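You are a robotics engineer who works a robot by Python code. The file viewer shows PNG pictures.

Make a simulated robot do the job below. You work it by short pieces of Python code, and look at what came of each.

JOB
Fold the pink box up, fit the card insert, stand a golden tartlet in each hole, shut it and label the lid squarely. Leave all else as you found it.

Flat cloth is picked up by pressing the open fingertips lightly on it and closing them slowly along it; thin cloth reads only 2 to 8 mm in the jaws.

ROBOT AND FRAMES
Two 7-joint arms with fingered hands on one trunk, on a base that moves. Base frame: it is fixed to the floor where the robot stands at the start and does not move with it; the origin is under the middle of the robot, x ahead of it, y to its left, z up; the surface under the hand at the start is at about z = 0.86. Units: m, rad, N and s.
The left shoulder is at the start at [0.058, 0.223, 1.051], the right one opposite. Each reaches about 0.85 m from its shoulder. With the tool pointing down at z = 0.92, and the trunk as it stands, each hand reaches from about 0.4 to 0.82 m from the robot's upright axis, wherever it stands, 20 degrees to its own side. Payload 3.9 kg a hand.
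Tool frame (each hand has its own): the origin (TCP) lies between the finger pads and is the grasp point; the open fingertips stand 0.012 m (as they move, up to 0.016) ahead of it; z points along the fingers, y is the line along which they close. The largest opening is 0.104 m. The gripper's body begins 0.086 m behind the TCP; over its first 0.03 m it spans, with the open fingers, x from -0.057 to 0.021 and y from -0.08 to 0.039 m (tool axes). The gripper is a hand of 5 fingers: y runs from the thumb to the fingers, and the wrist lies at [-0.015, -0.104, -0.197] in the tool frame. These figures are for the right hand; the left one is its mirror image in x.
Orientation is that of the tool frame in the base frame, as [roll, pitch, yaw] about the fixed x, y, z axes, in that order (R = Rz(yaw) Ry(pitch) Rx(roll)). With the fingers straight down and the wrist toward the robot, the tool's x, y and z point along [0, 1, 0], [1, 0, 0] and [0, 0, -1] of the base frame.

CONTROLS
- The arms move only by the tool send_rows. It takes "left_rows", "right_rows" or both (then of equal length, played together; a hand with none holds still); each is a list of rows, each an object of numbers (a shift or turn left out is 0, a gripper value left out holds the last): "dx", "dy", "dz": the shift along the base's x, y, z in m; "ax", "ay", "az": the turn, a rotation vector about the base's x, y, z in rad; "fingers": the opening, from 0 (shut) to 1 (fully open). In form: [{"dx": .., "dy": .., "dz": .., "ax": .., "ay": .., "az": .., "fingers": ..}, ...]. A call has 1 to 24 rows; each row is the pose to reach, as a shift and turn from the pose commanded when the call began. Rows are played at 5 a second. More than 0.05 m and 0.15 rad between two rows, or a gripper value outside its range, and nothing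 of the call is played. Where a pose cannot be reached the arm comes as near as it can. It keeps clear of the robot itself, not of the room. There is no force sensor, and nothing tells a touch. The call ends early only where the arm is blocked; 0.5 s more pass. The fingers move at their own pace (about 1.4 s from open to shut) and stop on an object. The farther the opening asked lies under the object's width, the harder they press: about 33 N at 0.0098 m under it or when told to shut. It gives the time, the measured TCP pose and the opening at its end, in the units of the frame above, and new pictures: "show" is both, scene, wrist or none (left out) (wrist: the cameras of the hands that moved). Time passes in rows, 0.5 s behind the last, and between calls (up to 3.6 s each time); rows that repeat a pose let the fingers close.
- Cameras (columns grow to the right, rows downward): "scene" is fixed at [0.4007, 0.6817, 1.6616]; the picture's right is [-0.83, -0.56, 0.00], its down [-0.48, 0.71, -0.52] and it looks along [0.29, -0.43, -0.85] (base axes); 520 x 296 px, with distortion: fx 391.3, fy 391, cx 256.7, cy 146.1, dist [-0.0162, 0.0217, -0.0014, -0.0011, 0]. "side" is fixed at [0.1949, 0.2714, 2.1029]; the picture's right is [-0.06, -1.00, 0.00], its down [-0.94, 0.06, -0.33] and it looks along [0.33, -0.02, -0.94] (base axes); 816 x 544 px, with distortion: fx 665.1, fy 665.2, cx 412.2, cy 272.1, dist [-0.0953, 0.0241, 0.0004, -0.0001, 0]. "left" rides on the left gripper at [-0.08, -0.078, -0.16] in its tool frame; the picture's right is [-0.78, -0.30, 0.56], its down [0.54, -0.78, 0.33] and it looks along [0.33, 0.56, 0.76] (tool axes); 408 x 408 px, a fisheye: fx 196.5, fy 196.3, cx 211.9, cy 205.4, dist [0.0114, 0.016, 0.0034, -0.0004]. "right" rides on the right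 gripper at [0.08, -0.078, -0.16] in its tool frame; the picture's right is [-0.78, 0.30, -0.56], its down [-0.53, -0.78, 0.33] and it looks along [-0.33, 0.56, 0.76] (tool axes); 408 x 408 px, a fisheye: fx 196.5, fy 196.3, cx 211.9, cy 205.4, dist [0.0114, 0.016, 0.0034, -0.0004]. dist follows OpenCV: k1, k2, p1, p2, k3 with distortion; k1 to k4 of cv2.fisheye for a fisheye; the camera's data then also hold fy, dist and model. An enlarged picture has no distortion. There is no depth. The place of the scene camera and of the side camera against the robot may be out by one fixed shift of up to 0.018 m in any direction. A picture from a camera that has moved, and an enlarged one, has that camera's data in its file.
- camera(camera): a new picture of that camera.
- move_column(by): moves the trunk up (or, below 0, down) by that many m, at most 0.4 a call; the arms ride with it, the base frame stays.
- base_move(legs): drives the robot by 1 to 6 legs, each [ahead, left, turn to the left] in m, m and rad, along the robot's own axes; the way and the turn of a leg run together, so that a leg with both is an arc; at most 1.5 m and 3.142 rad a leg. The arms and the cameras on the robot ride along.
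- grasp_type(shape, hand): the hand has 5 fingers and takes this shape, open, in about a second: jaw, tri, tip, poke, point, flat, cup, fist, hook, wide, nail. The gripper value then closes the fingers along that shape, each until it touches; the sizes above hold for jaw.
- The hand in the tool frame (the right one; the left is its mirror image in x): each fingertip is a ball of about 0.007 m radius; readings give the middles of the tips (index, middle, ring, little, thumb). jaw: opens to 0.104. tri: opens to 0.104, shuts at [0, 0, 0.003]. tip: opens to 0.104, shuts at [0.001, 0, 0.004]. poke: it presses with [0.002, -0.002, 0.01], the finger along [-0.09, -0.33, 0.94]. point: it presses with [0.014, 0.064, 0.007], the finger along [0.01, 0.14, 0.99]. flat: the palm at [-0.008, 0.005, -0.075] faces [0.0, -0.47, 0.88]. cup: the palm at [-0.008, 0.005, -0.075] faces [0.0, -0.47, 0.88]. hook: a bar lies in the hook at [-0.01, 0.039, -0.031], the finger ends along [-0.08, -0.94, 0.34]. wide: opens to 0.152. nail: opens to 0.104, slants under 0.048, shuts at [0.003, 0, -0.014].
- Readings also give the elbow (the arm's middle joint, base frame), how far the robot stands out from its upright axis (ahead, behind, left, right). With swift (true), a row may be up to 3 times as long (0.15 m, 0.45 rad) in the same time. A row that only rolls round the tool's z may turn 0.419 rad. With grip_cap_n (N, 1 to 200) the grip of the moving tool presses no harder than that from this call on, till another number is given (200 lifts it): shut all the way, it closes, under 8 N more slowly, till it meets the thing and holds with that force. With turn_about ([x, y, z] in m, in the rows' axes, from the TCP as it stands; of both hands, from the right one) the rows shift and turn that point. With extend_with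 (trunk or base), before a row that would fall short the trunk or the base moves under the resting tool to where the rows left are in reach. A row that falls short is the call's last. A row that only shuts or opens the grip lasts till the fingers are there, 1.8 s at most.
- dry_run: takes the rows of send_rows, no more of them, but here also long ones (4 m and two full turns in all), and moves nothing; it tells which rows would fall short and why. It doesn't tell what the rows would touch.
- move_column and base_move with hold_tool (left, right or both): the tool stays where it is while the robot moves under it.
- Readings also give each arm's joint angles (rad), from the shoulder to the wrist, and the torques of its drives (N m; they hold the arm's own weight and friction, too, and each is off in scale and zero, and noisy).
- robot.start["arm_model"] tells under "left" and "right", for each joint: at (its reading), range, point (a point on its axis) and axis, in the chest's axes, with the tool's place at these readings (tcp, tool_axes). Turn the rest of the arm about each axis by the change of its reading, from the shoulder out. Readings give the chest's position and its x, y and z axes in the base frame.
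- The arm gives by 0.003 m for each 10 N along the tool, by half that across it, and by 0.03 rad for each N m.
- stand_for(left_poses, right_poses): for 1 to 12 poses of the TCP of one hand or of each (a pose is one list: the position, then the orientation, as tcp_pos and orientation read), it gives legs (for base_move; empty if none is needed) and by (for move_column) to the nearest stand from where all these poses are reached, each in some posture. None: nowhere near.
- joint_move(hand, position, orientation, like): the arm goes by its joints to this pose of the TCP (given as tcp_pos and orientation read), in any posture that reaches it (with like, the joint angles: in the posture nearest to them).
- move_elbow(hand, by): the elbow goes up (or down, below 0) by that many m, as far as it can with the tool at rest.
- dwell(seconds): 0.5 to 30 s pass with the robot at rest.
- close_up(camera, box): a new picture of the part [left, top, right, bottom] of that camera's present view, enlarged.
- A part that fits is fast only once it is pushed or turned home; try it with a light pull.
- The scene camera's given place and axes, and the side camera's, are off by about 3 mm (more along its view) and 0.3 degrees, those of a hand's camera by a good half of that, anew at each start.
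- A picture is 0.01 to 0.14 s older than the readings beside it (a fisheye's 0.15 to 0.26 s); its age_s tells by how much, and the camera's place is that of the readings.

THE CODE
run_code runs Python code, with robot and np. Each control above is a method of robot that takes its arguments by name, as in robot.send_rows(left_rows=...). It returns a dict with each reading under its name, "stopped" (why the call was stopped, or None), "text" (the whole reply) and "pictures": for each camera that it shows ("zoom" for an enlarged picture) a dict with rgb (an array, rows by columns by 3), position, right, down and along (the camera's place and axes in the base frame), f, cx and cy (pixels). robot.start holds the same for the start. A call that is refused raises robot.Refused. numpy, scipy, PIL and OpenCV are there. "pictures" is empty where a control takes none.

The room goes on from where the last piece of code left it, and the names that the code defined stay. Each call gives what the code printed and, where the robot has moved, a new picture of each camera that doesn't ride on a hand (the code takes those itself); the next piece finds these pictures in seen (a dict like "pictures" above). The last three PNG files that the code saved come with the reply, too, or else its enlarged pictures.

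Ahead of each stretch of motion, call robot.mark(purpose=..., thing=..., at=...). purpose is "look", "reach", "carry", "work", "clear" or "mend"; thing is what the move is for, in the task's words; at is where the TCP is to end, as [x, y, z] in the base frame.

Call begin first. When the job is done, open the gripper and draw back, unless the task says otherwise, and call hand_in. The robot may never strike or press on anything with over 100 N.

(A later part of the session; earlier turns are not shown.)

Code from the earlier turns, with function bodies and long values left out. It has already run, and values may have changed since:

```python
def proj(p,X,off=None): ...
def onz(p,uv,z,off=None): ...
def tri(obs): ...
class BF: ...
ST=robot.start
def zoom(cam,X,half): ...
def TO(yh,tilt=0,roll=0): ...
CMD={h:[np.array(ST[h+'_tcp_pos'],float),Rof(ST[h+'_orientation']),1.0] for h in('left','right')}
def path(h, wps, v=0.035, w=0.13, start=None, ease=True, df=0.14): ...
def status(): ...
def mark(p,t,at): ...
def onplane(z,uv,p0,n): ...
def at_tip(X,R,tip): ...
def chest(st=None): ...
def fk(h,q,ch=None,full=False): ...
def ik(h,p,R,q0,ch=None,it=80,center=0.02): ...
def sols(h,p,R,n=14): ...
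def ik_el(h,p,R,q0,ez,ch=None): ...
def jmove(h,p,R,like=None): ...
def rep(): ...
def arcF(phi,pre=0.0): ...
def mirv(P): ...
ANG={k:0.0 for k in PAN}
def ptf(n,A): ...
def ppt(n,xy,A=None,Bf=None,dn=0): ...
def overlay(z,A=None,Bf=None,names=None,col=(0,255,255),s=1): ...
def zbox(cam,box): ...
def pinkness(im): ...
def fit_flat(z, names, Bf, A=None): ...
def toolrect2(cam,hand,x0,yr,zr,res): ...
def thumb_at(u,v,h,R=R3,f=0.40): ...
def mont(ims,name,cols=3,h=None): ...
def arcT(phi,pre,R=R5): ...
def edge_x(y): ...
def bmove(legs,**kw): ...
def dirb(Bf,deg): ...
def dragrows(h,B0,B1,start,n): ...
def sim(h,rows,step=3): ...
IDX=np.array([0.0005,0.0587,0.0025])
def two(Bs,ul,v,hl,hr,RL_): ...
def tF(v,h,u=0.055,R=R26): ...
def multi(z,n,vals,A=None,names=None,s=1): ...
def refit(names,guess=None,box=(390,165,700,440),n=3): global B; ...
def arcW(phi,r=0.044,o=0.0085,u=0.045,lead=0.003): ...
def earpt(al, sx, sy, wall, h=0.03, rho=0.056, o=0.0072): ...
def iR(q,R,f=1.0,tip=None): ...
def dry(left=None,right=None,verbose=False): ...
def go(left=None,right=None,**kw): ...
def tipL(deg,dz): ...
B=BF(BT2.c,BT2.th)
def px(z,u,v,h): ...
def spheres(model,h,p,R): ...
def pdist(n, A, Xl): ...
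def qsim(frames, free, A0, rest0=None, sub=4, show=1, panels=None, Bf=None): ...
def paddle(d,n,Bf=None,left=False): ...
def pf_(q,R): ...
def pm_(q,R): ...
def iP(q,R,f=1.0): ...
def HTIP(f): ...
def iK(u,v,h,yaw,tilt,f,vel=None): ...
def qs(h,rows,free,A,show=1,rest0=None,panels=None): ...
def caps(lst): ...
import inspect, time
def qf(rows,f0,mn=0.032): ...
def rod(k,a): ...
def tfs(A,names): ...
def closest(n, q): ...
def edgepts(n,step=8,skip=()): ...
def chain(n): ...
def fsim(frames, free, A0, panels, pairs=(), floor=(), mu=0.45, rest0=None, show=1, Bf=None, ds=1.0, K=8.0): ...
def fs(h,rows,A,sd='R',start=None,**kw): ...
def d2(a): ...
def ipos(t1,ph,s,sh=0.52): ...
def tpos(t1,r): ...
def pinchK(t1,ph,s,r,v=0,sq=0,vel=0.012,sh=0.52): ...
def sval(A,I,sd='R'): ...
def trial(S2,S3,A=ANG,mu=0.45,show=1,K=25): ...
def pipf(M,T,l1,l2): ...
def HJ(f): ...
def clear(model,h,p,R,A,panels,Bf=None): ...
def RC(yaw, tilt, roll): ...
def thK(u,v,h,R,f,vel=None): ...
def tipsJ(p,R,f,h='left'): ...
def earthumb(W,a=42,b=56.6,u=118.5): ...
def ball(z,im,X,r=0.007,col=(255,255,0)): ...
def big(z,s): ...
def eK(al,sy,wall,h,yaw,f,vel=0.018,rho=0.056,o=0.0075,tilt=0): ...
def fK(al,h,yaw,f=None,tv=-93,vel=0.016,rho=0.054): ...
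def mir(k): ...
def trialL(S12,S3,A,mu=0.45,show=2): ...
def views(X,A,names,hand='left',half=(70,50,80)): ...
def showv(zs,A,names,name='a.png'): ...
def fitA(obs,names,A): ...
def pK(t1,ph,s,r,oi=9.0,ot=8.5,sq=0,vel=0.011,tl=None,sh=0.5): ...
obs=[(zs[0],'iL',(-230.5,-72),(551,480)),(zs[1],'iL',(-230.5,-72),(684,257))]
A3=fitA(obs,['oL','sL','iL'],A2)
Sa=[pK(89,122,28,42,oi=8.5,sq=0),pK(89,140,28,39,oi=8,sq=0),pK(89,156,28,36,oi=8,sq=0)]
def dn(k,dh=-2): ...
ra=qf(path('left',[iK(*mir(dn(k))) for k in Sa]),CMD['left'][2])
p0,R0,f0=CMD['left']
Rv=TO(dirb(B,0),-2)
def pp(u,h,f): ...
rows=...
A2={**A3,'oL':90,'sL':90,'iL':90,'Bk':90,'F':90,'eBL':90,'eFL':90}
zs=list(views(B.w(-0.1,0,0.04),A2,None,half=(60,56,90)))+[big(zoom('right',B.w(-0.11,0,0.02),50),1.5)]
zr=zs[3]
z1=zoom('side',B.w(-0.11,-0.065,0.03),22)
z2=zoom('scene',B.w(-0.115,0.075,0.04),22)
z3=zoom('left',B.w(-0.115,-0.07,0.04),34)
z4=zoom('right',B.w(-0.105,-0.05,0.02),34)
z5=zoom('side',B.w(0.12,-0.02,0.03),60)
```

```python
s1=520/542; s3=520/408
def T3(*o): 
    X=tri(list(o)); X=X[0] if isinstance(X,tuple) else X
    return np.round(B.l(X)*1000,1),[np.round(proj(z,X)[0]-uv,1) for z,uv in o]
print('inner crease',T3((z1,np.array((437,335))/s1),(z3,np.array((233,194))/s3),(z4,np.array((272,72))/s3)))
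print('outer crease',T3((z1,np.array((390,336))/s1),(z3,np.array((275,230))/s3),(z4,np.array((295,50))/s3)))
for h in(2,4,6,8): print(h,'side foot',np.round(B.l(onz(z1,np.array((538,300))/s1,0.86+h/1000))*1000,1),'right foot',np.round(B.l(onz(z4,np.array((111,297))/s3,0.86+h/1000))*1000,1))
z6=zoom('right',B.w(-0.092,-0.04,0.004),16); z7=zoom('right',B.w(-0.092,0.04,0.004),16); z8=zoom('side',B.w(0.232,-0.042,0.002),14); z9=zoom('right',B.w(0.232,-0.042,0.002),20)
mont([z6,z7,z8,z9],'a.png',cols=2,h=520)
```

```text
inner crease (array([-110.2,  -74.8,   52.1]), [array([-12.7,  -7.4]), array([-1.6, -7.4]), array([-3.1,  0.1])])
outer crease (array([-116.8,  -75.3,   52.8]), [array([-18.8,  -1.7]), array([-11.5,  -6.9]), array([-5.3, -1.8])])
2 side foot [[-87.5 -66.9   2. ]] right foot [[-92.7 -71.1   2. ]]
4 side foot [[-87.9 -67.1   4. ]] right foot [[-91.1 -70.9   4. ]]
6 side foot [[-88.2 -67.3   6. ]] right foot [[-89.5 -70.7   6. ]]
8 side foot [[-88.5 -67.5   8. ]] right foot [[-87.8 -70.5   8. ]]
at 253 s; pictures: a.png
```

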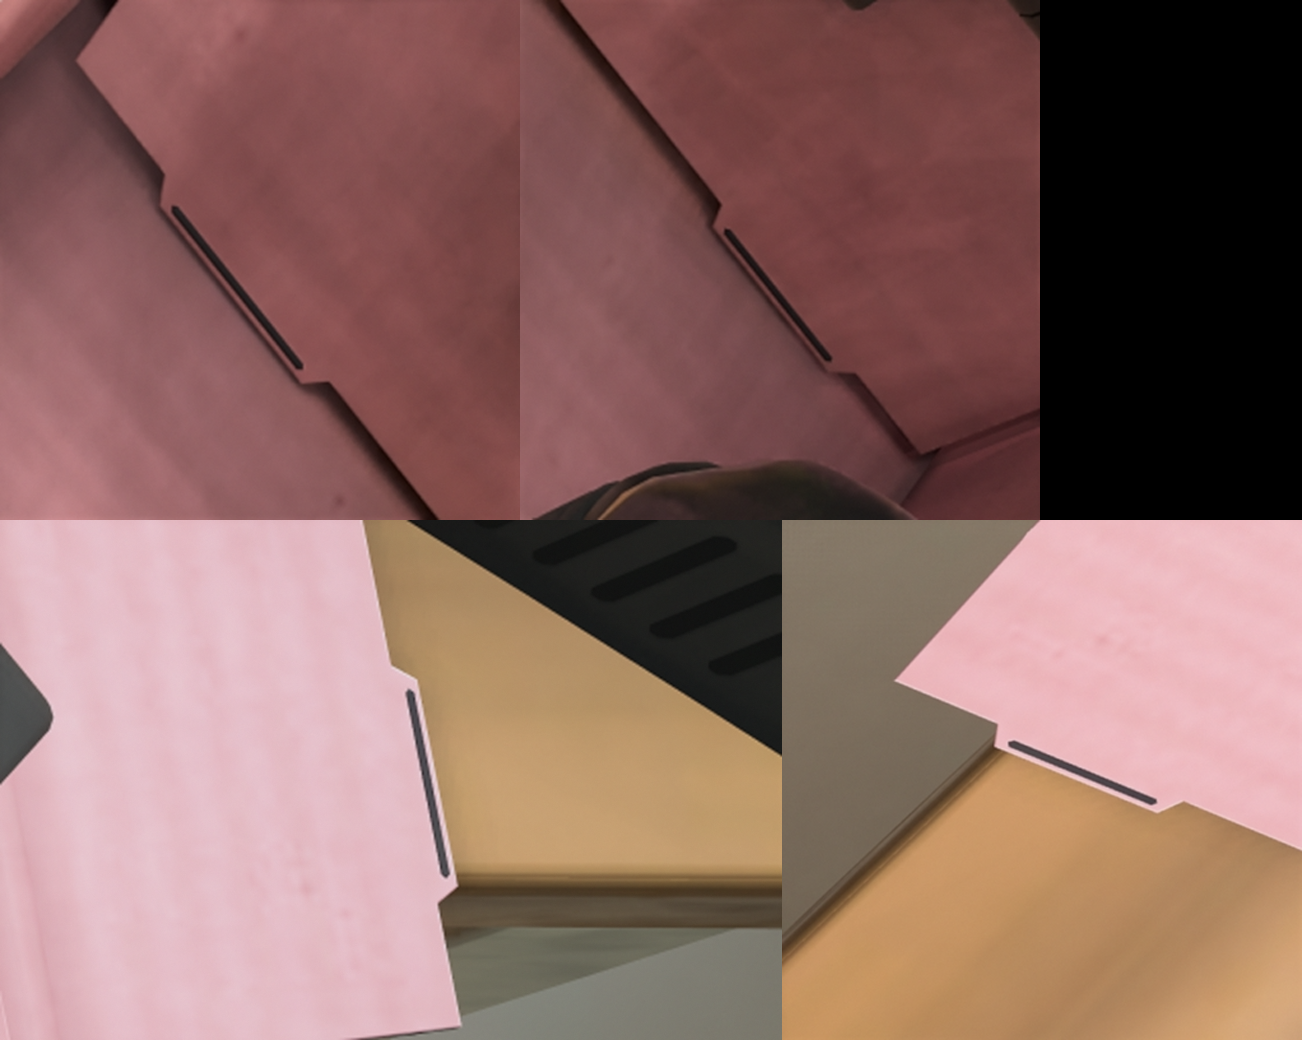

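```python
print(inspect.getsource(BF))
c_new=B.w(0.0028,0,0); B=BF(c_new[:2],B.th if hasattr(B,'th') else np.radians(-0.08)); print(B.w(0,0,0),B.u)
```

```text
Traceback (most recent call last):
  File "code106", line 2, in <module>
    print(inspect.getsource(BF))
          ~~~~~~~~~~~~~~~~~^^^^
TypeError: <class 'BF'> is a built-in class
at 253 s; pictures: none, as the robot has not moved
```

```python
B=BF(B.w(0.0028,0,0),B.th); print(B.c)
def pp(u,h,f,t,v=0): return (B.w(u/1000,v/1000,h/1000),TO(dirb(B,0),t),f)
rows=[pp(-114,36,0.12,-4),pp(-110,37,0.24,-7),pp(-108,31,0.28,-9),pp(-107.5,26,0.28,-10),pp(-107.5,24.5,0.28,-10)]
mark('mend','pink box (left inner wall, pinch lower)',rows[-1][0]); go(rows,quiet=True); rep()
rows=[pp(-110,25,0.21,-8),pp(-113,25.5,0.13,-4),pp(-115.5,26,0.05,0),pp(-117,26.5,0.0,3),pp(-117,27,0.0,6),pp(-117,27,0.0,6)]
mark('work','pink box (click the left tabs into their slots)',rows[-1][0]); r=go(rows); rep(); print(ST['text'][:300] if 'text' in ST else '')
A2={**A3,'oL':90,'sL':90,'iL':90,'Bk':90,'F':90,'eBL':90,'eFL':90}
zs=list(views(B.w(-0.1,0,0.04),A2,None,half=(60,56,90)))+[big(zoom('right',B.w(-0.11,0,0.02),50),1.5)]
mont([zs[0]['rgb'],zs[3]['rgb'],overlay(zs[0],A2,names=['iL','sL','sl3','sl4']),overlay(zs[3],A2,names=['iL','sl3','sl4'])],'a.png',cols=2,h=700)
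```

```text
[ 0.3868 -0.0421  0.86  ]
left tips(box mm) [[-86.5, 2.1, 20.0], [-102.6, 11.8, 76.3], [-104.4, 27.1, 84.4], [-104.0, 38.2, 90.8], [-128.4, 2.0, 29.2]] 
  tool [[-0.1, 21.4, 3.5], [9.6, -4.3, -49.1], [24.9, -7.4, -56.8], [36.0, -8.1, -63.2], [0.0, -21.5, 1.8]] tq [14.59, 0.68, 6.18, -0.87, 0.39, 0.51, -0.13]
right tips(box mm) [[17.5, 20.4, 11.9], [42.0, 34.2, 79.9], [38.0, 49.7, 88.4], [35.6, 61.0, 94.9], [113.1, 36.0, 58.6]] 
  tool [[1.2, 47.5, 3.9], [-9.3, -4.6, -46.9], [-25.3, -6.6, -55.2], [-36.9, -8.7, -61.3], [-0.1, -60.0, 1.6]] tq [9.0, 0.06, 1.04, 0.86, -0.98, -0.49, -0.01]
left tcp [0.3869 0.0754 0.889 ] err mm [-0.   0.5  2. ] rot [ 0.1 -0.  -0.1] w 0.0197 elbow [0.1993, 0.4215, 1.0387] q [1.695, 0.707, -1.426, 1.614, 2.033, -1.112, -0.763]
right tcp [ 0.4141 -0.1009  0.8949] err mm [-4.3  5.5 10.9] rot [ 1.8 -0.2 -0.1] w 0.0873 elbow [0.241, -0.3471, 1.0885] q [1.861, 0.449, -1.539, 1.4, 1.808, -1.508, -0.764]
t 256.4 chest [-0.0993, 0.0, 1.0552]
left tips(box mm) [[-99.7, -0.3, 27.8], [-126.3, 7.5, 83.0], [-129.3, 25.5, 89.6], [-130.9, 36.8, 95.4], [-128.1, -0.4, 26.9]] 
  tool [[-0.2, 17.6, 3.0], [7.5, -3.2, -54.6], [25.5, -5.5, -61.5], [36.8, -6.5, -67.4], [-0.4, -10.7, 1.0]] tq [14.2, 2.46, 6.44, -0.27, 0.42, 0.2, -0.02]
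right tips(box mm) [[16.4, 21.7, 10.4], [42.3, 33.9, 79.6], [38.2, 49.3, 88.1], [35.8, 60.6, 94.6], [113.4, 35.9, 58.3]] 
  tool [[-0.7, 49.0, 4.6], [-9.3, -4.6, -46.9], [-25.3, -6.6, -55.2], [-36.9, -8.7, -61.3], [-0.1, -60.0, 1.6]] tq [9.49, -0.22, 1.36, 0.96, -1.02, -0.26, 0.11]
t: 256.4
left_tcp_pos: [0.3869, 0.0754, 0.889]
left_orientation: [3.038, 0.0, -0.004]
left_width: 0.0197
left_shape: tip
left_fingertips: [[-0.0002, 0.0176, 0.003], [0.0075, -0.0032, -0.0546], [0.0255, -0.0055, -0.0615], [0.0368, -0.0065, -0.0674], [-0.0004, -0.0107, 0.001]]
left_joint angles: [1.69
at 257 s; pictures: scene, side, a.png
```

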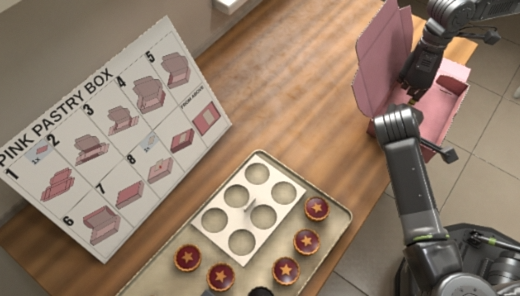

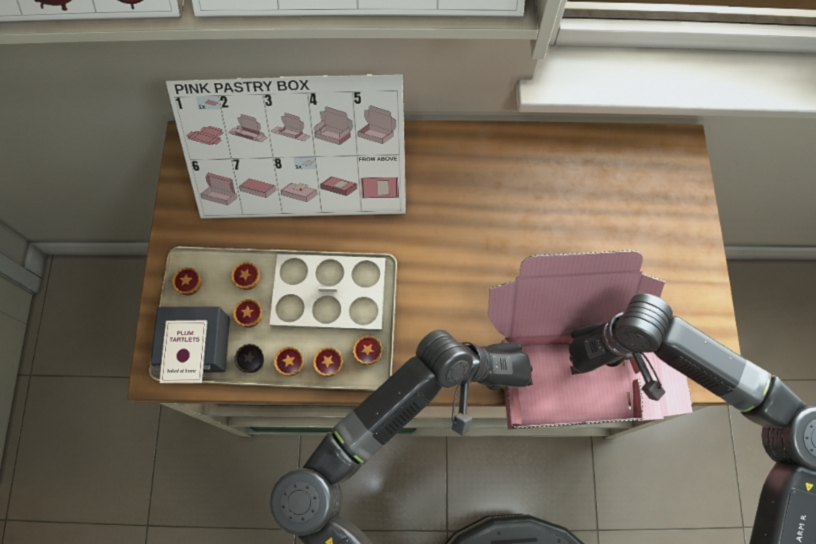

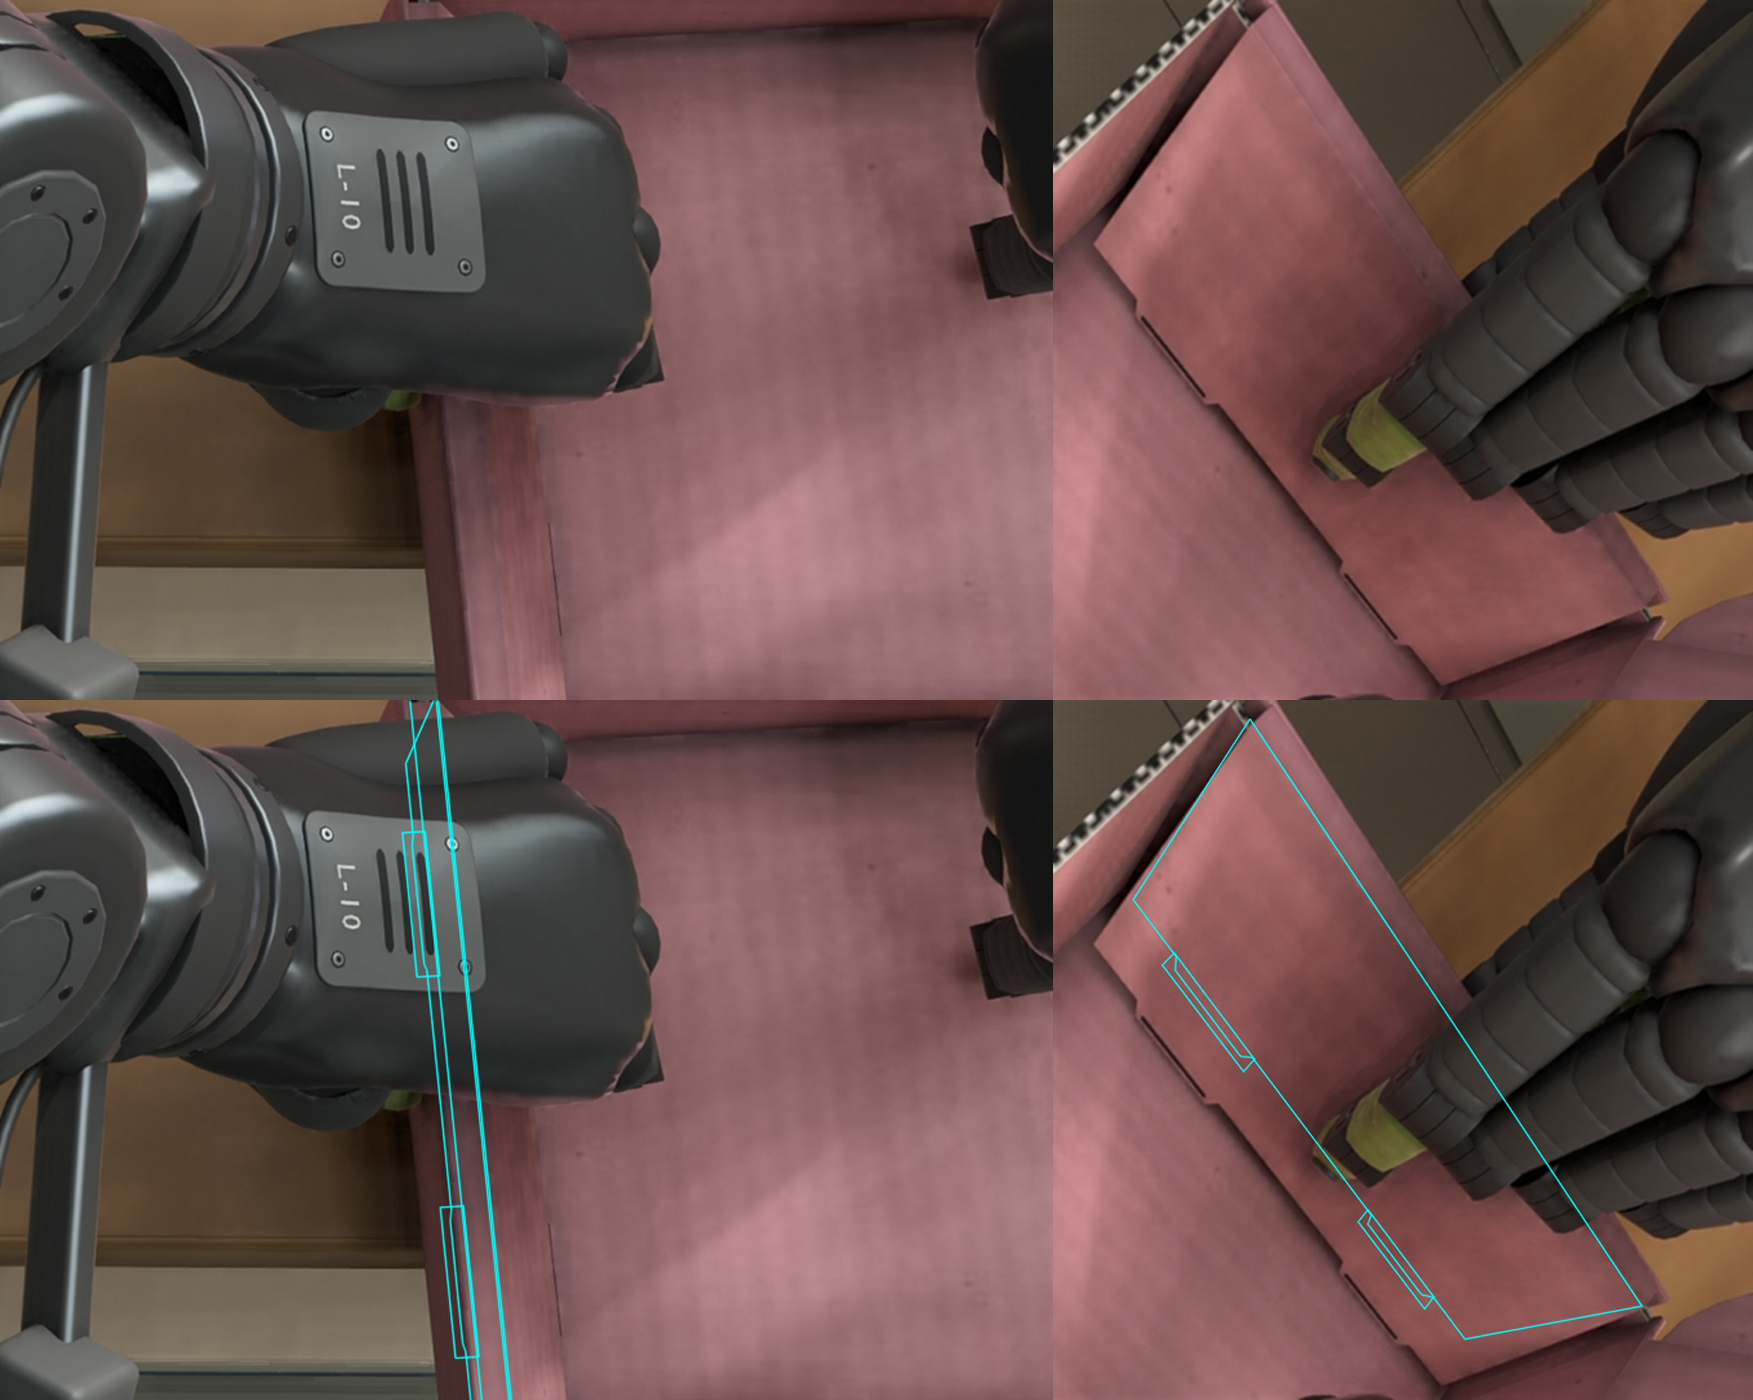

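```python
print(ST['text'])
rows=[pp(-118,27,0.0,7),pp(-119,27,0.0,8),pp(-119,27,0.0,8)]
r=go(rows,grip_cap_n=200); rep()
zr=big(zoom('right',B.w(-0.11,0,0.02),50),1.5); z1=zoom('side',B.w(-0.11,-0.05,0.03),30)
mont([overlay(zr,A2,names=['sl3','sl4']),overlay(z1,A2,names=['sl4'])],'a.png',cols=2,h=620)
```

```text
t: 256.4
left_tcp_pos: [0.3869, 0.0754, 0.889]
left_orientation: [3.038, 0.0, -0.004]
left_width: 0.0197
left_shape: tip
left_fingertips: [[-0.0002, 0.0176, 0.003], [0.0075, -0.0032, -0.0546], [0.0255, -0.0055, -0.0615], [0.0368, -0.0065, -0.0674], [-0.0004, -0.0107, 0.001]]
left_joint angles: [1.695, 0.707, -1.426, 1.614, 2.033, -1.112, -0.763]
left_joint torques: [14.2, 2.46, 6.44, -0.27, 0.42, 0.2, -0.02]
left_elbow: [0.1993, 0.4215, 1.0387]
right_tcp_pos: [0.4141, -0.1009, 0.8949]
right_orientation: [-2.715, 0.009, -2.987]
right_width: 0.0873
right_shape: tip
right_fingertips: [[-0.0007, 0.049, 0.0046], [-0.0093, -0.0046, -0.0469], [-0.0253, -0.0066, -0.0552], [-0.0369, -0.0087, -0.0613], [-0.0001, -0.06, 0.0016]]
right_joint angles: [1.861, 0.449, -1.539, 1.4, 1.808, -1.508, -0.764]
right_joint torques: [9.49, -0.22, 1.36, 0.96, -1.02, -0.26, 0.11]
right_elbow: [0.241, -0.3471, 1.0885]
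left joints allow a turn about the tool's z of: [2.269, -3.491]
trunk travel left (down, up): [-0.174, 0.218]
robot x, y, heading: [-0.1216, -0.0018, 0.002]
stands out: [0.603, 0.424, 0.493, 0.414]
chest position: [-0.0993, 0.0, 1.0552]
chest axes: [[0.9856, 0.0013, -0.1693], [-0.0014, 1.0, -0.0005], [0.1693, 0.0007, 0.9856]]
left tcp [0.388  0.0758 0.8889] err mm [ 1.1 -1.1  1.9] rot [ 0.2 -0.2  0. ] w 0.0125 elbow [0.1972, 0.4245, 1.0363] q [1.672, 0.723, -1.408, 1.614, 2.051, -1.098, -0.789]
right tcp [ 0.4153 -0.1007  0.8961] err mm [-3.1  5.7 12.1] rot [ 1.8 -0.3 -0.1] w 0.0908 elbow [0.2401, -0.3457, 1.0881] q [1.861, 0.449, -1.539, 1.398, 1.808, -1.506, -0.764]
t 261.2 chest [-0.0993, 0.0003, 1.0553]
left tips(box mm) [[-108.2, 0.2, 28.3], [-127.9, 9.0, 87.3], [-131.9, 25.2, 92.1], [-132.2, 37.2, 97.7], [-125.3, -0.6, 26.5]] 
  tool [[-0.9, 9.6, 1.9], [8.1, -2.0, -59.2], [24.3, -5.3, -64.4], [36.3, -4.8, -70.0], [-1.7, -7.6, 1.4]] tq [13.46, 1.26, 5.9, -0.2, 0.74, 0.02, -0.05]
right tips(box mm) [[17.6, 21.3, 11.7], [42.1, 35.0, 80.8], [38.0, 50.5, 89.3], [35.7, 61.8, 95.9], [113.2, 37.1, 59.5]] 
  tool [[1.1, 47.9, 5.0], [-9.3, -4.6, -46.9], [-25.3, -6.6, -55.2], [-36.9, -8.7, -61.3], [-0.1, -60.0, 1.6]] tq [9.01, -0.01, 0.94, 0.44, -1.08, -0.5, 0.05]
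at 262 s; pictures: scene, side, a.png
```

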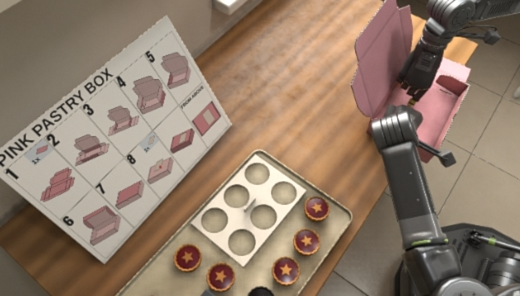

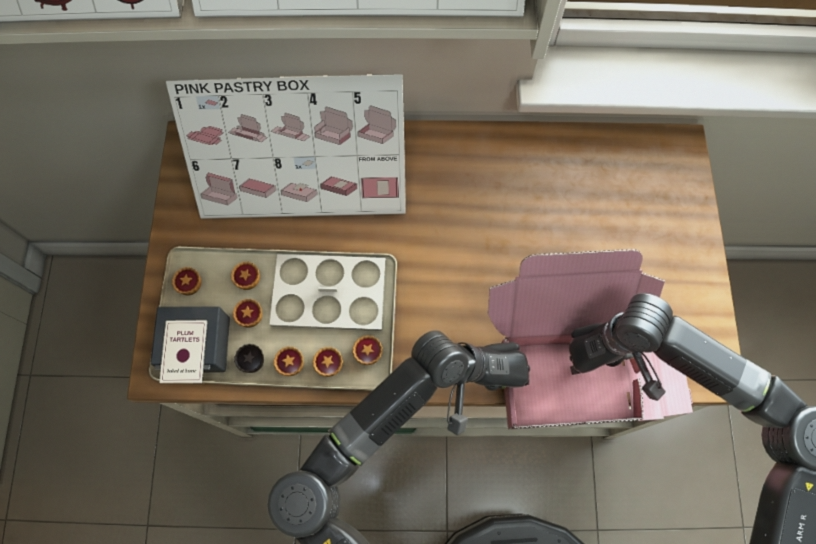

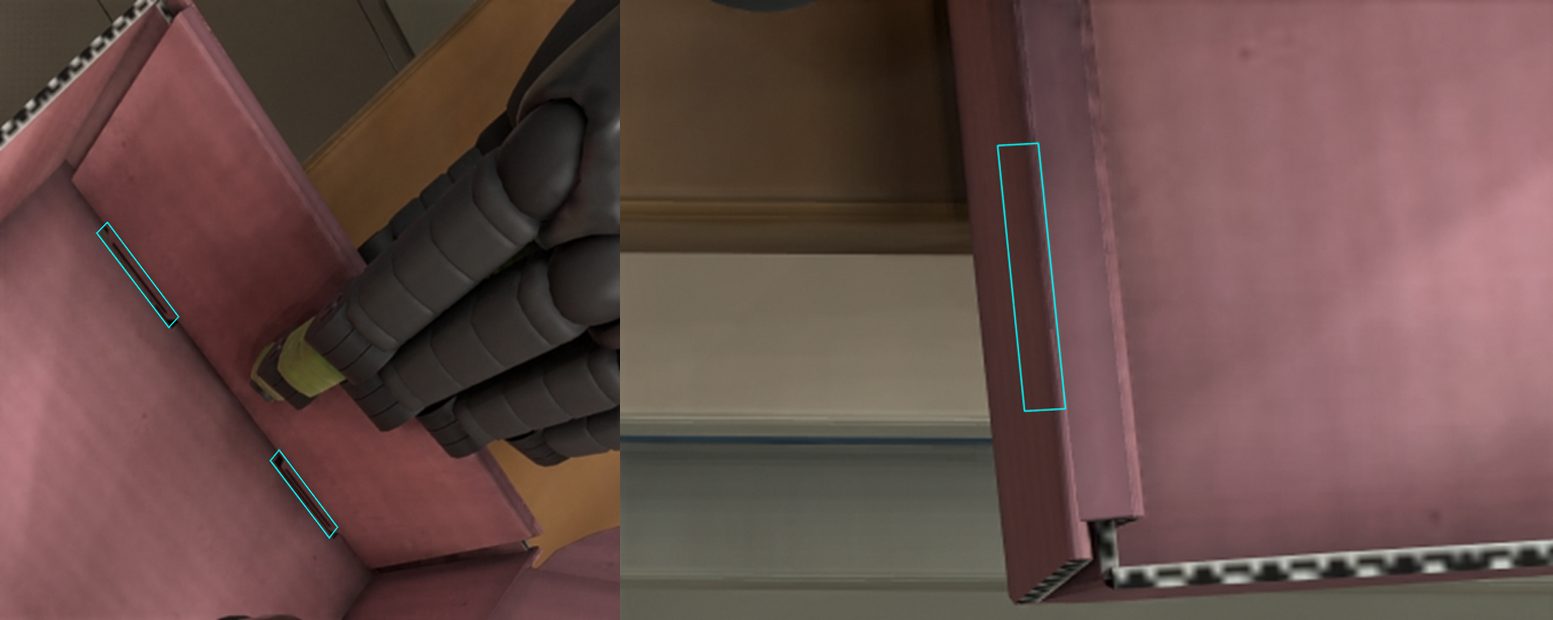

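```python
za=[zoom('right',B.w(-0.113,v,0.002),16) for v in(-0.041,0.041)]
rows=[pp(-118.5,24,0.0,4),pp(-118,21,0.0,0),pp(-118,19,0.0,-2)]
go(rows); rep()
zb=[zoom('right',B.w(-0.113,v,0.002),16) for v in(-0.041,0.041)]
rows=[pp(-117,24,0.12,-2),pp(-116,28,0.25,-2)]
mark('clear','pink box (left side wall)',rows[-1][0]); go(rows); rep()
zc=[zoom('right',B.w(-0.113,v,0.002),16) for v in(-0.041,0.041)]
mont([za[0],zb[0],zc[0],za[1],zb[1],zc[1]],'a.png',cols=3,h=520)
```

```text
left tcp [0.3892 0.0764 0.8882] err mm [2.3 0.5 9.2] rot [-0.8 -0.1  0.1] w 0.012 elbow [0.2116, 0.4033, 1.0608] q [1.759, 0.653, -1.485, 1.595, 1.97, -1.168, -0.688]
right tcp [ 0.4152 -0.1011  0.8962] err mm [-3.2  5.3 12.2] rot [ 1.7 -0.3 -0.2] w 0.0908 elbow [0.2423, -0.3463, 1.089] q [1.857, 0.447, -1.541, 1.395, 1.806, -1.506, -0.768]
t 265.1 chest [-0.1009, -0.0005, 1.0573]
left tips(box mm) [[-109.0, 1.4, 26.1], [-119.3, 10.3, 87.4], [-122.5, 26.5, 92.7], [-121.9, 38.5, 98.3], [-126.2, 0.6, 27.0]] 
  tool [[-0.9, 9.6, 1.9], [8.1, -2.0, -59.2], [24.3, -5.3, -64.4], [36.3, -4.8, -70.0], [-1.7, -7.6, 1.4]] tq [9.08, -0.78, 1.56, 0.64, 0.3, -0.45, -0.04]
right tips(box mm) [[18.1, 21.3, 11.7], [42.4, 35.0, 80.9], [38.4, 50.5, 89.4], [36.0, 61.8, 95.9], [113.5, 36.9, 59.7]] 
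  tool [[1.1, 47.9, 5.0], [-9.3, -4.6, -46.9], [-25.3, -6.6, -55.2], [-36.9, -8.7, -61.3], [-0.1, -60.0, 1.6]] tq [8.79, -1.01, 0.81, 0.35, -0.88, -0.31, 0.02]
left tcp [0.3872 0.0738 0.8927] err mm [ 0.3 -0.1  4.7] rot [-0.4  0.   0.1] w 0.0267 elbow [0.2132, 0.4045, 1.0617] q [1.768, 0.646, -1.482, 1.593, 1.969, -1.18, -0.675]
right tcp [ 0.4152 -0.0998  0.8947] err mm [-3.2  6.6 10.7] rot [ 1.7 -0.3 -0.2] w 0.0887 elbow [0.2409, -0.3445, 1.0859] q [1.857, 0.449, -1.541, 1.396, 1.806, -1.506, -0.768]
t 267.4 chest [-0.1007, -0.0007, 1.0571]
left tips(box mm) [[-95.8, 0.1, 28.3], [-119.2, 9.8, 81.4], [-120.7, 25.2, 90.1], [-122.7, 37.7, 96.9], [-137.4, 0.1, 29.9]] 
  tool [[-0.2, 20.3, 3.8], [9.5, -4.6, -48.6], [24.9, -6.4, -57.2], [37.4, -8.5, -64.0], [-0.2, -21.4, 3.4]] tq [13.25, 1.24, 4.92, -1.01, -0.02, 0.35, -0.15]
right tips(box mm) [[14.8, 22.3, 10.5], [41.1, 35.0, 79.4], [37.1, 50.5, 87.9], [34.7, 61.8, 94.4], [112.2, 36.9, 58.2]] 
  tool [[-0.2, 49.4, 4.0], [-9.3, -4.6, -46.9], [-25.3, -6.6, -55.2], [-36.9, -8.7, -61.3], [-0.1, -60.0, 1.6]] tq [9.33, -1.37, 1.85, 0.52, -0.82, -0.23, 0.1]
at 268 s; pictures: scene, side, a.png
```

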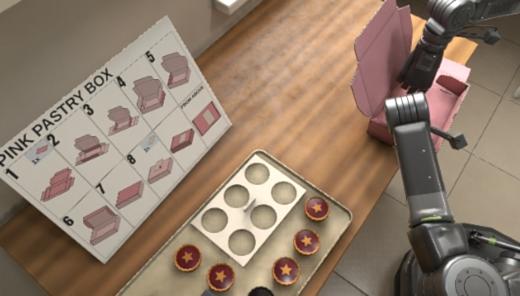

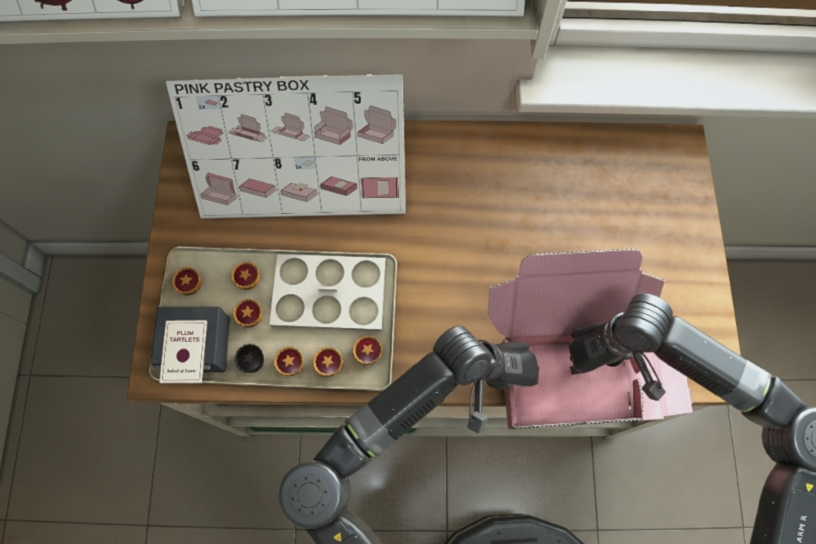

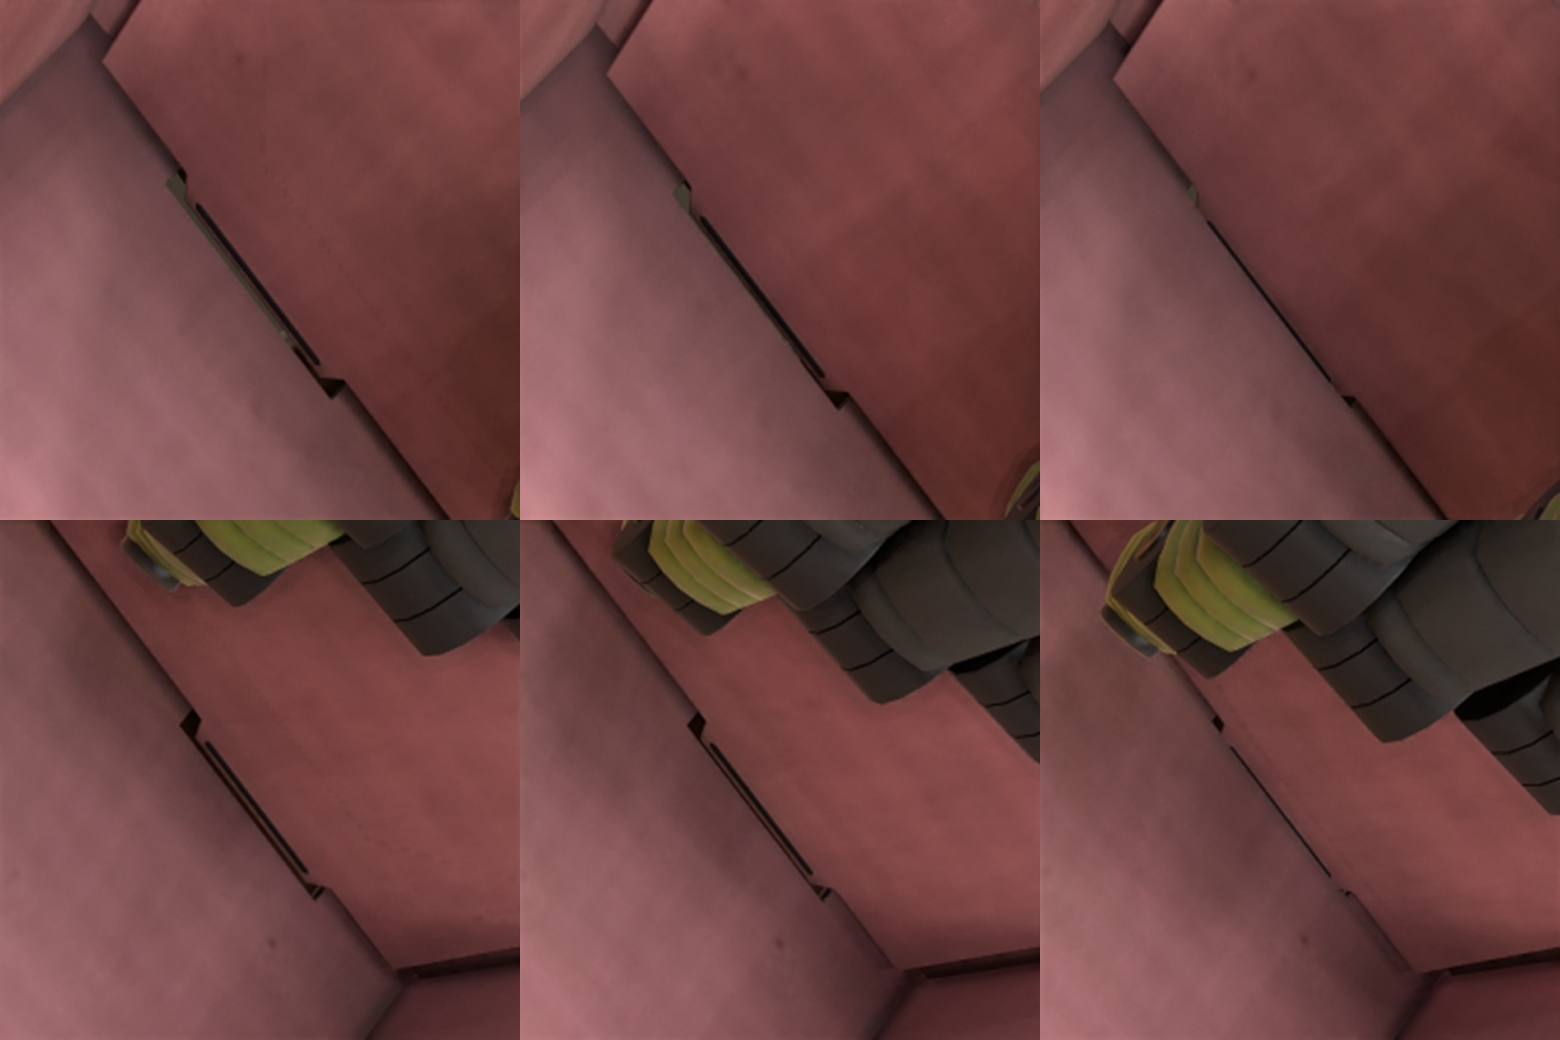

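```python
print([l for l in ST['text'].split('\n') if 'click' in l.lower() or 'hear' in l.lower()])
ANG.update(oL=90,sL=90,iL=90,eFL=90,eBL=90,F=86,Bk=85,eBR=80,eFR=84)
def tabclear(h,p,R,f,model=HTIP):
    n,x,rd=spheres(model(f),h,p,R); dx=np.clip(edge_x(x[:,1])-x[:,0],0,None); dz=np.clip(x[:,2]-0.86,0,None); dy=np.clip(-0.46-x[:,1],0,None)
    g=np.sqrt(dx**2+dz**2+dy**2)-rd; return round(g.min()*1000,1),n[g.argmin()]
for yaw in(130,140,150,157):
    for tl in(22,28):
        print(yaw,tl,[tabclear('right',*iK(*k,yaw,tl,1)) for k in[(242,-72,-20),(219,-62,-26),(219,-62,-10)]],dry(None,path('right',[iK(242,-72,-20,yaw,tl,1),iK(219,-62,-26,yaw,tl,1)])))
```

```text
[]
130 22 [(np.float64(11.4), 'index'), (np.float64(2.8), 'index'), (np.float64(2.8), 'index')] True
130 28 [(np.float64(11.4), 'index'), (np.float64(2.8), 'index'), (np.float64(2.8), 'index')] True
140 22 [(np.float64(11.4), 'index'), (np.float64(2.8), 'index'), (np.float64(2.8), 'index')] True
140 28 [(np.float64(11.4), 'index'), (np.float64(2.8), 'index'), (np.float64(2.8), 'index')] True
150 22 [(np.float64(6.8), 'curl'), (np.float64(-2.2), 'curl'), (np.float64(2.8), 'index')] True
150 28 [(np.float64(2.9), 'curl'), (np.float64(-6.6), 'curl'), (np.float64(2.8), 'index')] True
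157 22 [(np.float64(3.4), 'curl'), (np.float64(-7.1), 'curl'), (np.float64(2.8), 'index')] True
157 28 [(np.float64(-1.7), 'curl'), (np.float64(-8.0), 'curl'), (np.float64(-0.8), 'curl')] True
at 271 s; pictures: scene, side
```

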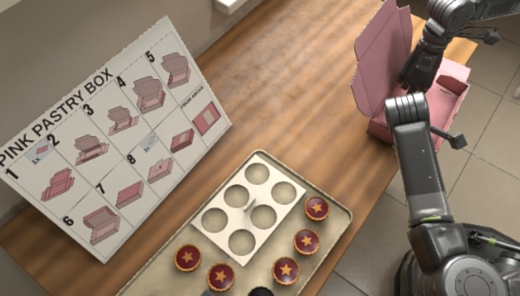

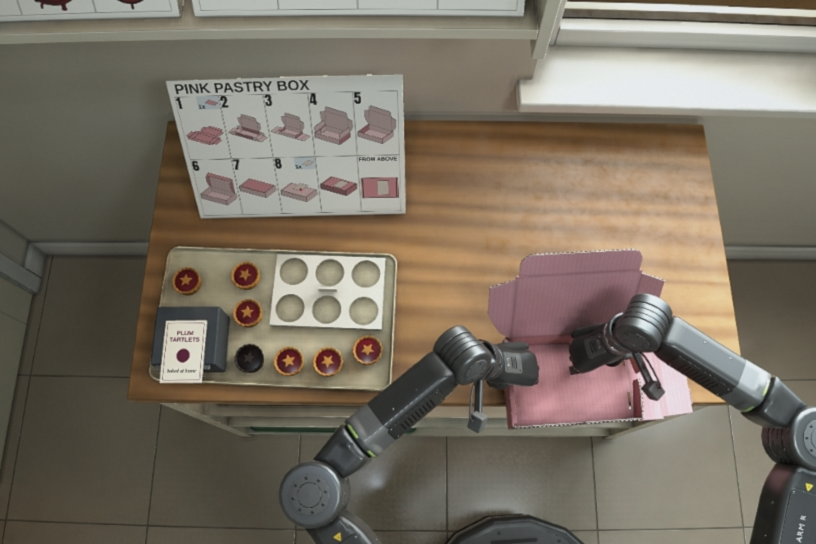

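```python
wL=[iK(-62,-2,30,0,-3,0.65,0.025),iK(-38,-5,20,0,-8,1,0.018),iK(-37,-5,10,0,-8,1,0.008),iK(-37,-5,-3,0,-8,1,0.006)]
rL=qf(path('left',wL,df=0.2),CMD['left'][2])
pR=CMD['right']
wR=[(pR[0]+[0,0.002,0.05],pR[1],1,0.025),iK(90,0,95,178,-12,1,0.04),iK(180,-55,92,158,8,1,0.042),iK(224,-90,40,142,22,1,0.035),iK(226,-88,-16,138,26,1,0.025)]
rR=path('right',wR,w=0.14)
print(len(rL),len(rR),dry(rL,rR))
PL=['F','Bk','eFR','eBR','lid','fR','iR','oL','sL','iL']
def mc(h,r,A=None,P=PL,model=HTIP): return sorted([k for k in clear(model(r[2]),h,r[0],r[1],A or ANG,P).items() if k[0]!='floor'],key=lambda k:k[1][0])[0]
for r in rL: print('L',round(r[2],2),mc('left',r))
for r in rR: print('R',np.round(B.l(r[0]+r[1]@IDX)*1000),mc('right',r),tabclear('right',*r))
```

```text
9 15 True
L 0.34 ('sL', (3.1, 'curl'))
L 0.52 ('oL', (9.7, 'thumb'))
L 0.7 ('oL', (11.5, 'thumb'))
L 0.88 ('oL', (13.3, 'thumb'))
L 1.0 ('oL', (13.6, 'thumb'))
L 1.0 ('oL', (9.3, 'thumb'))
L 1.0 ('oL', (5.6, 'thumb'))
L 1.0 ('oL', (1.8, 'thumb'))
L 1.0 ('oL', (0.2, 'thumb'))
R [12. 23.  9.] ('eBR', (2.5, 'thumb')) (np.float64(2.4), 'index')
R [11. 23. 33.] ('eBR', (24.8, 'thumb')) (np.float64(26.3), 'index')
R [13. 23. 54.] ('lid', (36.8, 'curl')) (np.float64(47.0), 'index')
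R [42. 16. 77.] ('lid', (54.7, 'curl')) (np.float64(70.0), 'index')
R [81.  3. 93.] ('eBR', (58.2, 'index')) (np.float64(86.4), 'index')
R [108.  -9.  98.] ('eFR', (45.2, 'index')) (np.float64(91.4), 'index')
R [134. -24.  99.] ('eFR', (41.2, 'index')) (np.float64(92.1), 'index')
R [158. -40.  97.] ('eFR', (50.3, 'index')) (np.float64(86.4), 'thumb')
R [179. -54.  93.] ('eFR', (64.3, 'index')) (np.float64(80.0), 'thumb')
R [197. -70.  81.] ('iR', (72.1, 'index')) (np.float64(76.5), 'index')
R [215. -86.  60.] ('iR', (52.3, 'index')) (np.float64(61.7), 'index')
R [224. -90.  39.] ('iR', (33.7, 'index')) (np.float64(46.8), 'index')
R [225. -90.  17.] ('iR', (15.4, 'index')) (np.float64(33.2), 'index')
R [226. -89.  -5.] ('iR', (9.8, 'index')) (np.float64(28.7), 'index')
R [226. -89. -16.] ('iR', (15.2, 'index')) (np.float64(28.3), 'index')
at 273 s; pictures: scene, side
```

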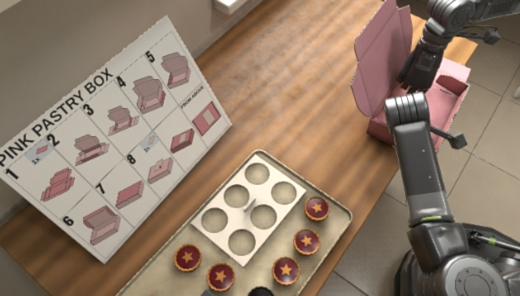

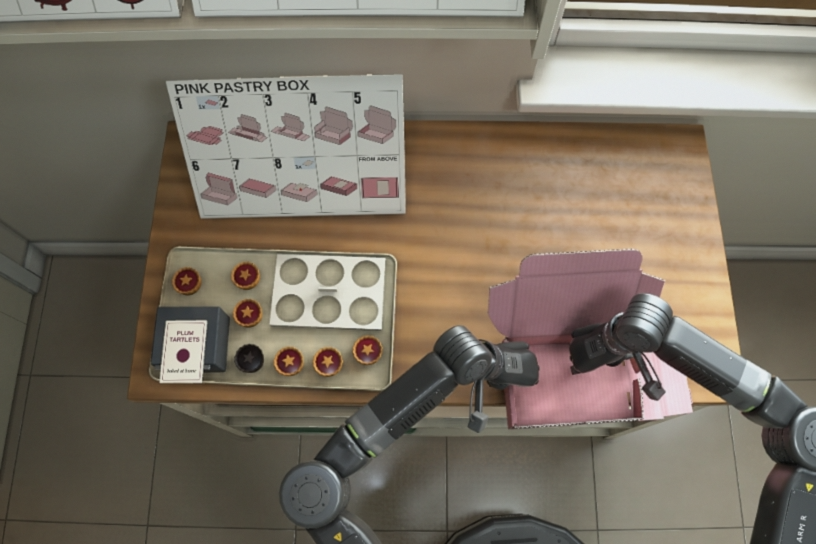

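```python
wL=[iK(-64,-2,30,0,-3,0.65,0.025),iK(-42,-5,20,0,-9,1,0.018),iK(-41,-5,10,0,-9,1,0.008),iK(-41,-5,-3,0,-9,1,0.006)]
rL=qf(path('left',wL,df=0.2),CMD['left'][2])
mark('reach','pink box (right side wall; left hand holds the base)',rR[-1][0]); go(rL,rR,grip_cap_n=200); rep()
z=refit(['iR'],box=(560,290,720,440))
z2=zoom('side',B.w(0.15,0,0.02),75); z3=zoom('scene',B.w(0.12,0,0.03),50)
mont([overlay(z2,names=['iR','oR','eFR','eBR','sl1','sl2','F','Bk']),overlay(z3,names=['iR','eFR','eBR','sl1','sl2'],s=1.5)],'a.png',cols=2,h=620); print(B.c,np.degrees(B.th))
```

```text
left tcp [0.3842 0.0545 0.8762] err mm [ 2.3 -1.9  7.1] rot [-1.6 -0.1  0.6] w 0.0989 elbow [0.2256, 0.3823, 1.0681] q [1.799, 0.565, -1.546, 1.59, 1.897, -1.183, -0.586]
right tcp [ 0.2575 -0.3067  0.8224] err mm [-4.7  1.4  1.4] rot [-0.2  0.1 -0.3] w 0.0967 elbow [-0.1253, -0.548, 1.0511] q [1.628, 1.817, -1.831, 2.196, 2.468, -0.422, -1.262]
t 276.7 chest [-0.1018, -0.0007, 1.0558]
left tips(box mm) [[-35.5, -1.8, 7.5], [-95.1, 6.3, 62.8], [-95.9, 21.7, 71.7], [-98.2, 33.3, 78.8], [-156.6, -2.9, 22.0]] 
  tool [[0.2, 61.8, 0.8], [9.1, -4.4, -46.4], [24.5, -6.1, -55.1], [36.1, -9.2, -61.9], [0.4, -60.2, 1.9]] tq [9.63, -0.97, 2.1, -0.13, -0.27, -0.18, -0.16]
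right tips(box mm) [[225.6, -93.7, -15.2], [289.1, -138.6, 2.6], [303.9, -130.4, 9.2], [315.1, -124.9, 13.8], [303.8, -165.8, -64.1]] 
  tool [[0.3, 57.1, 2.7], [-9.3, -4.6, -46.9], [-25.3, -6.6, -55.2], [-36.9, -8.7, -61.3], [1.0, -59.9, 0.5]] tq [2.93, 0.42, 6.69, 2.26, 0.27, 0.36, 0.21]
fit n 39 med 0.09 bias 0.29 c [ 0.3861 -0.0493  0.86  ] th 0.45
[ 0.3861 -0.0493  0.86  ] 0.45209630008681184
at 278 s; pictures: scene, side, a.png
```

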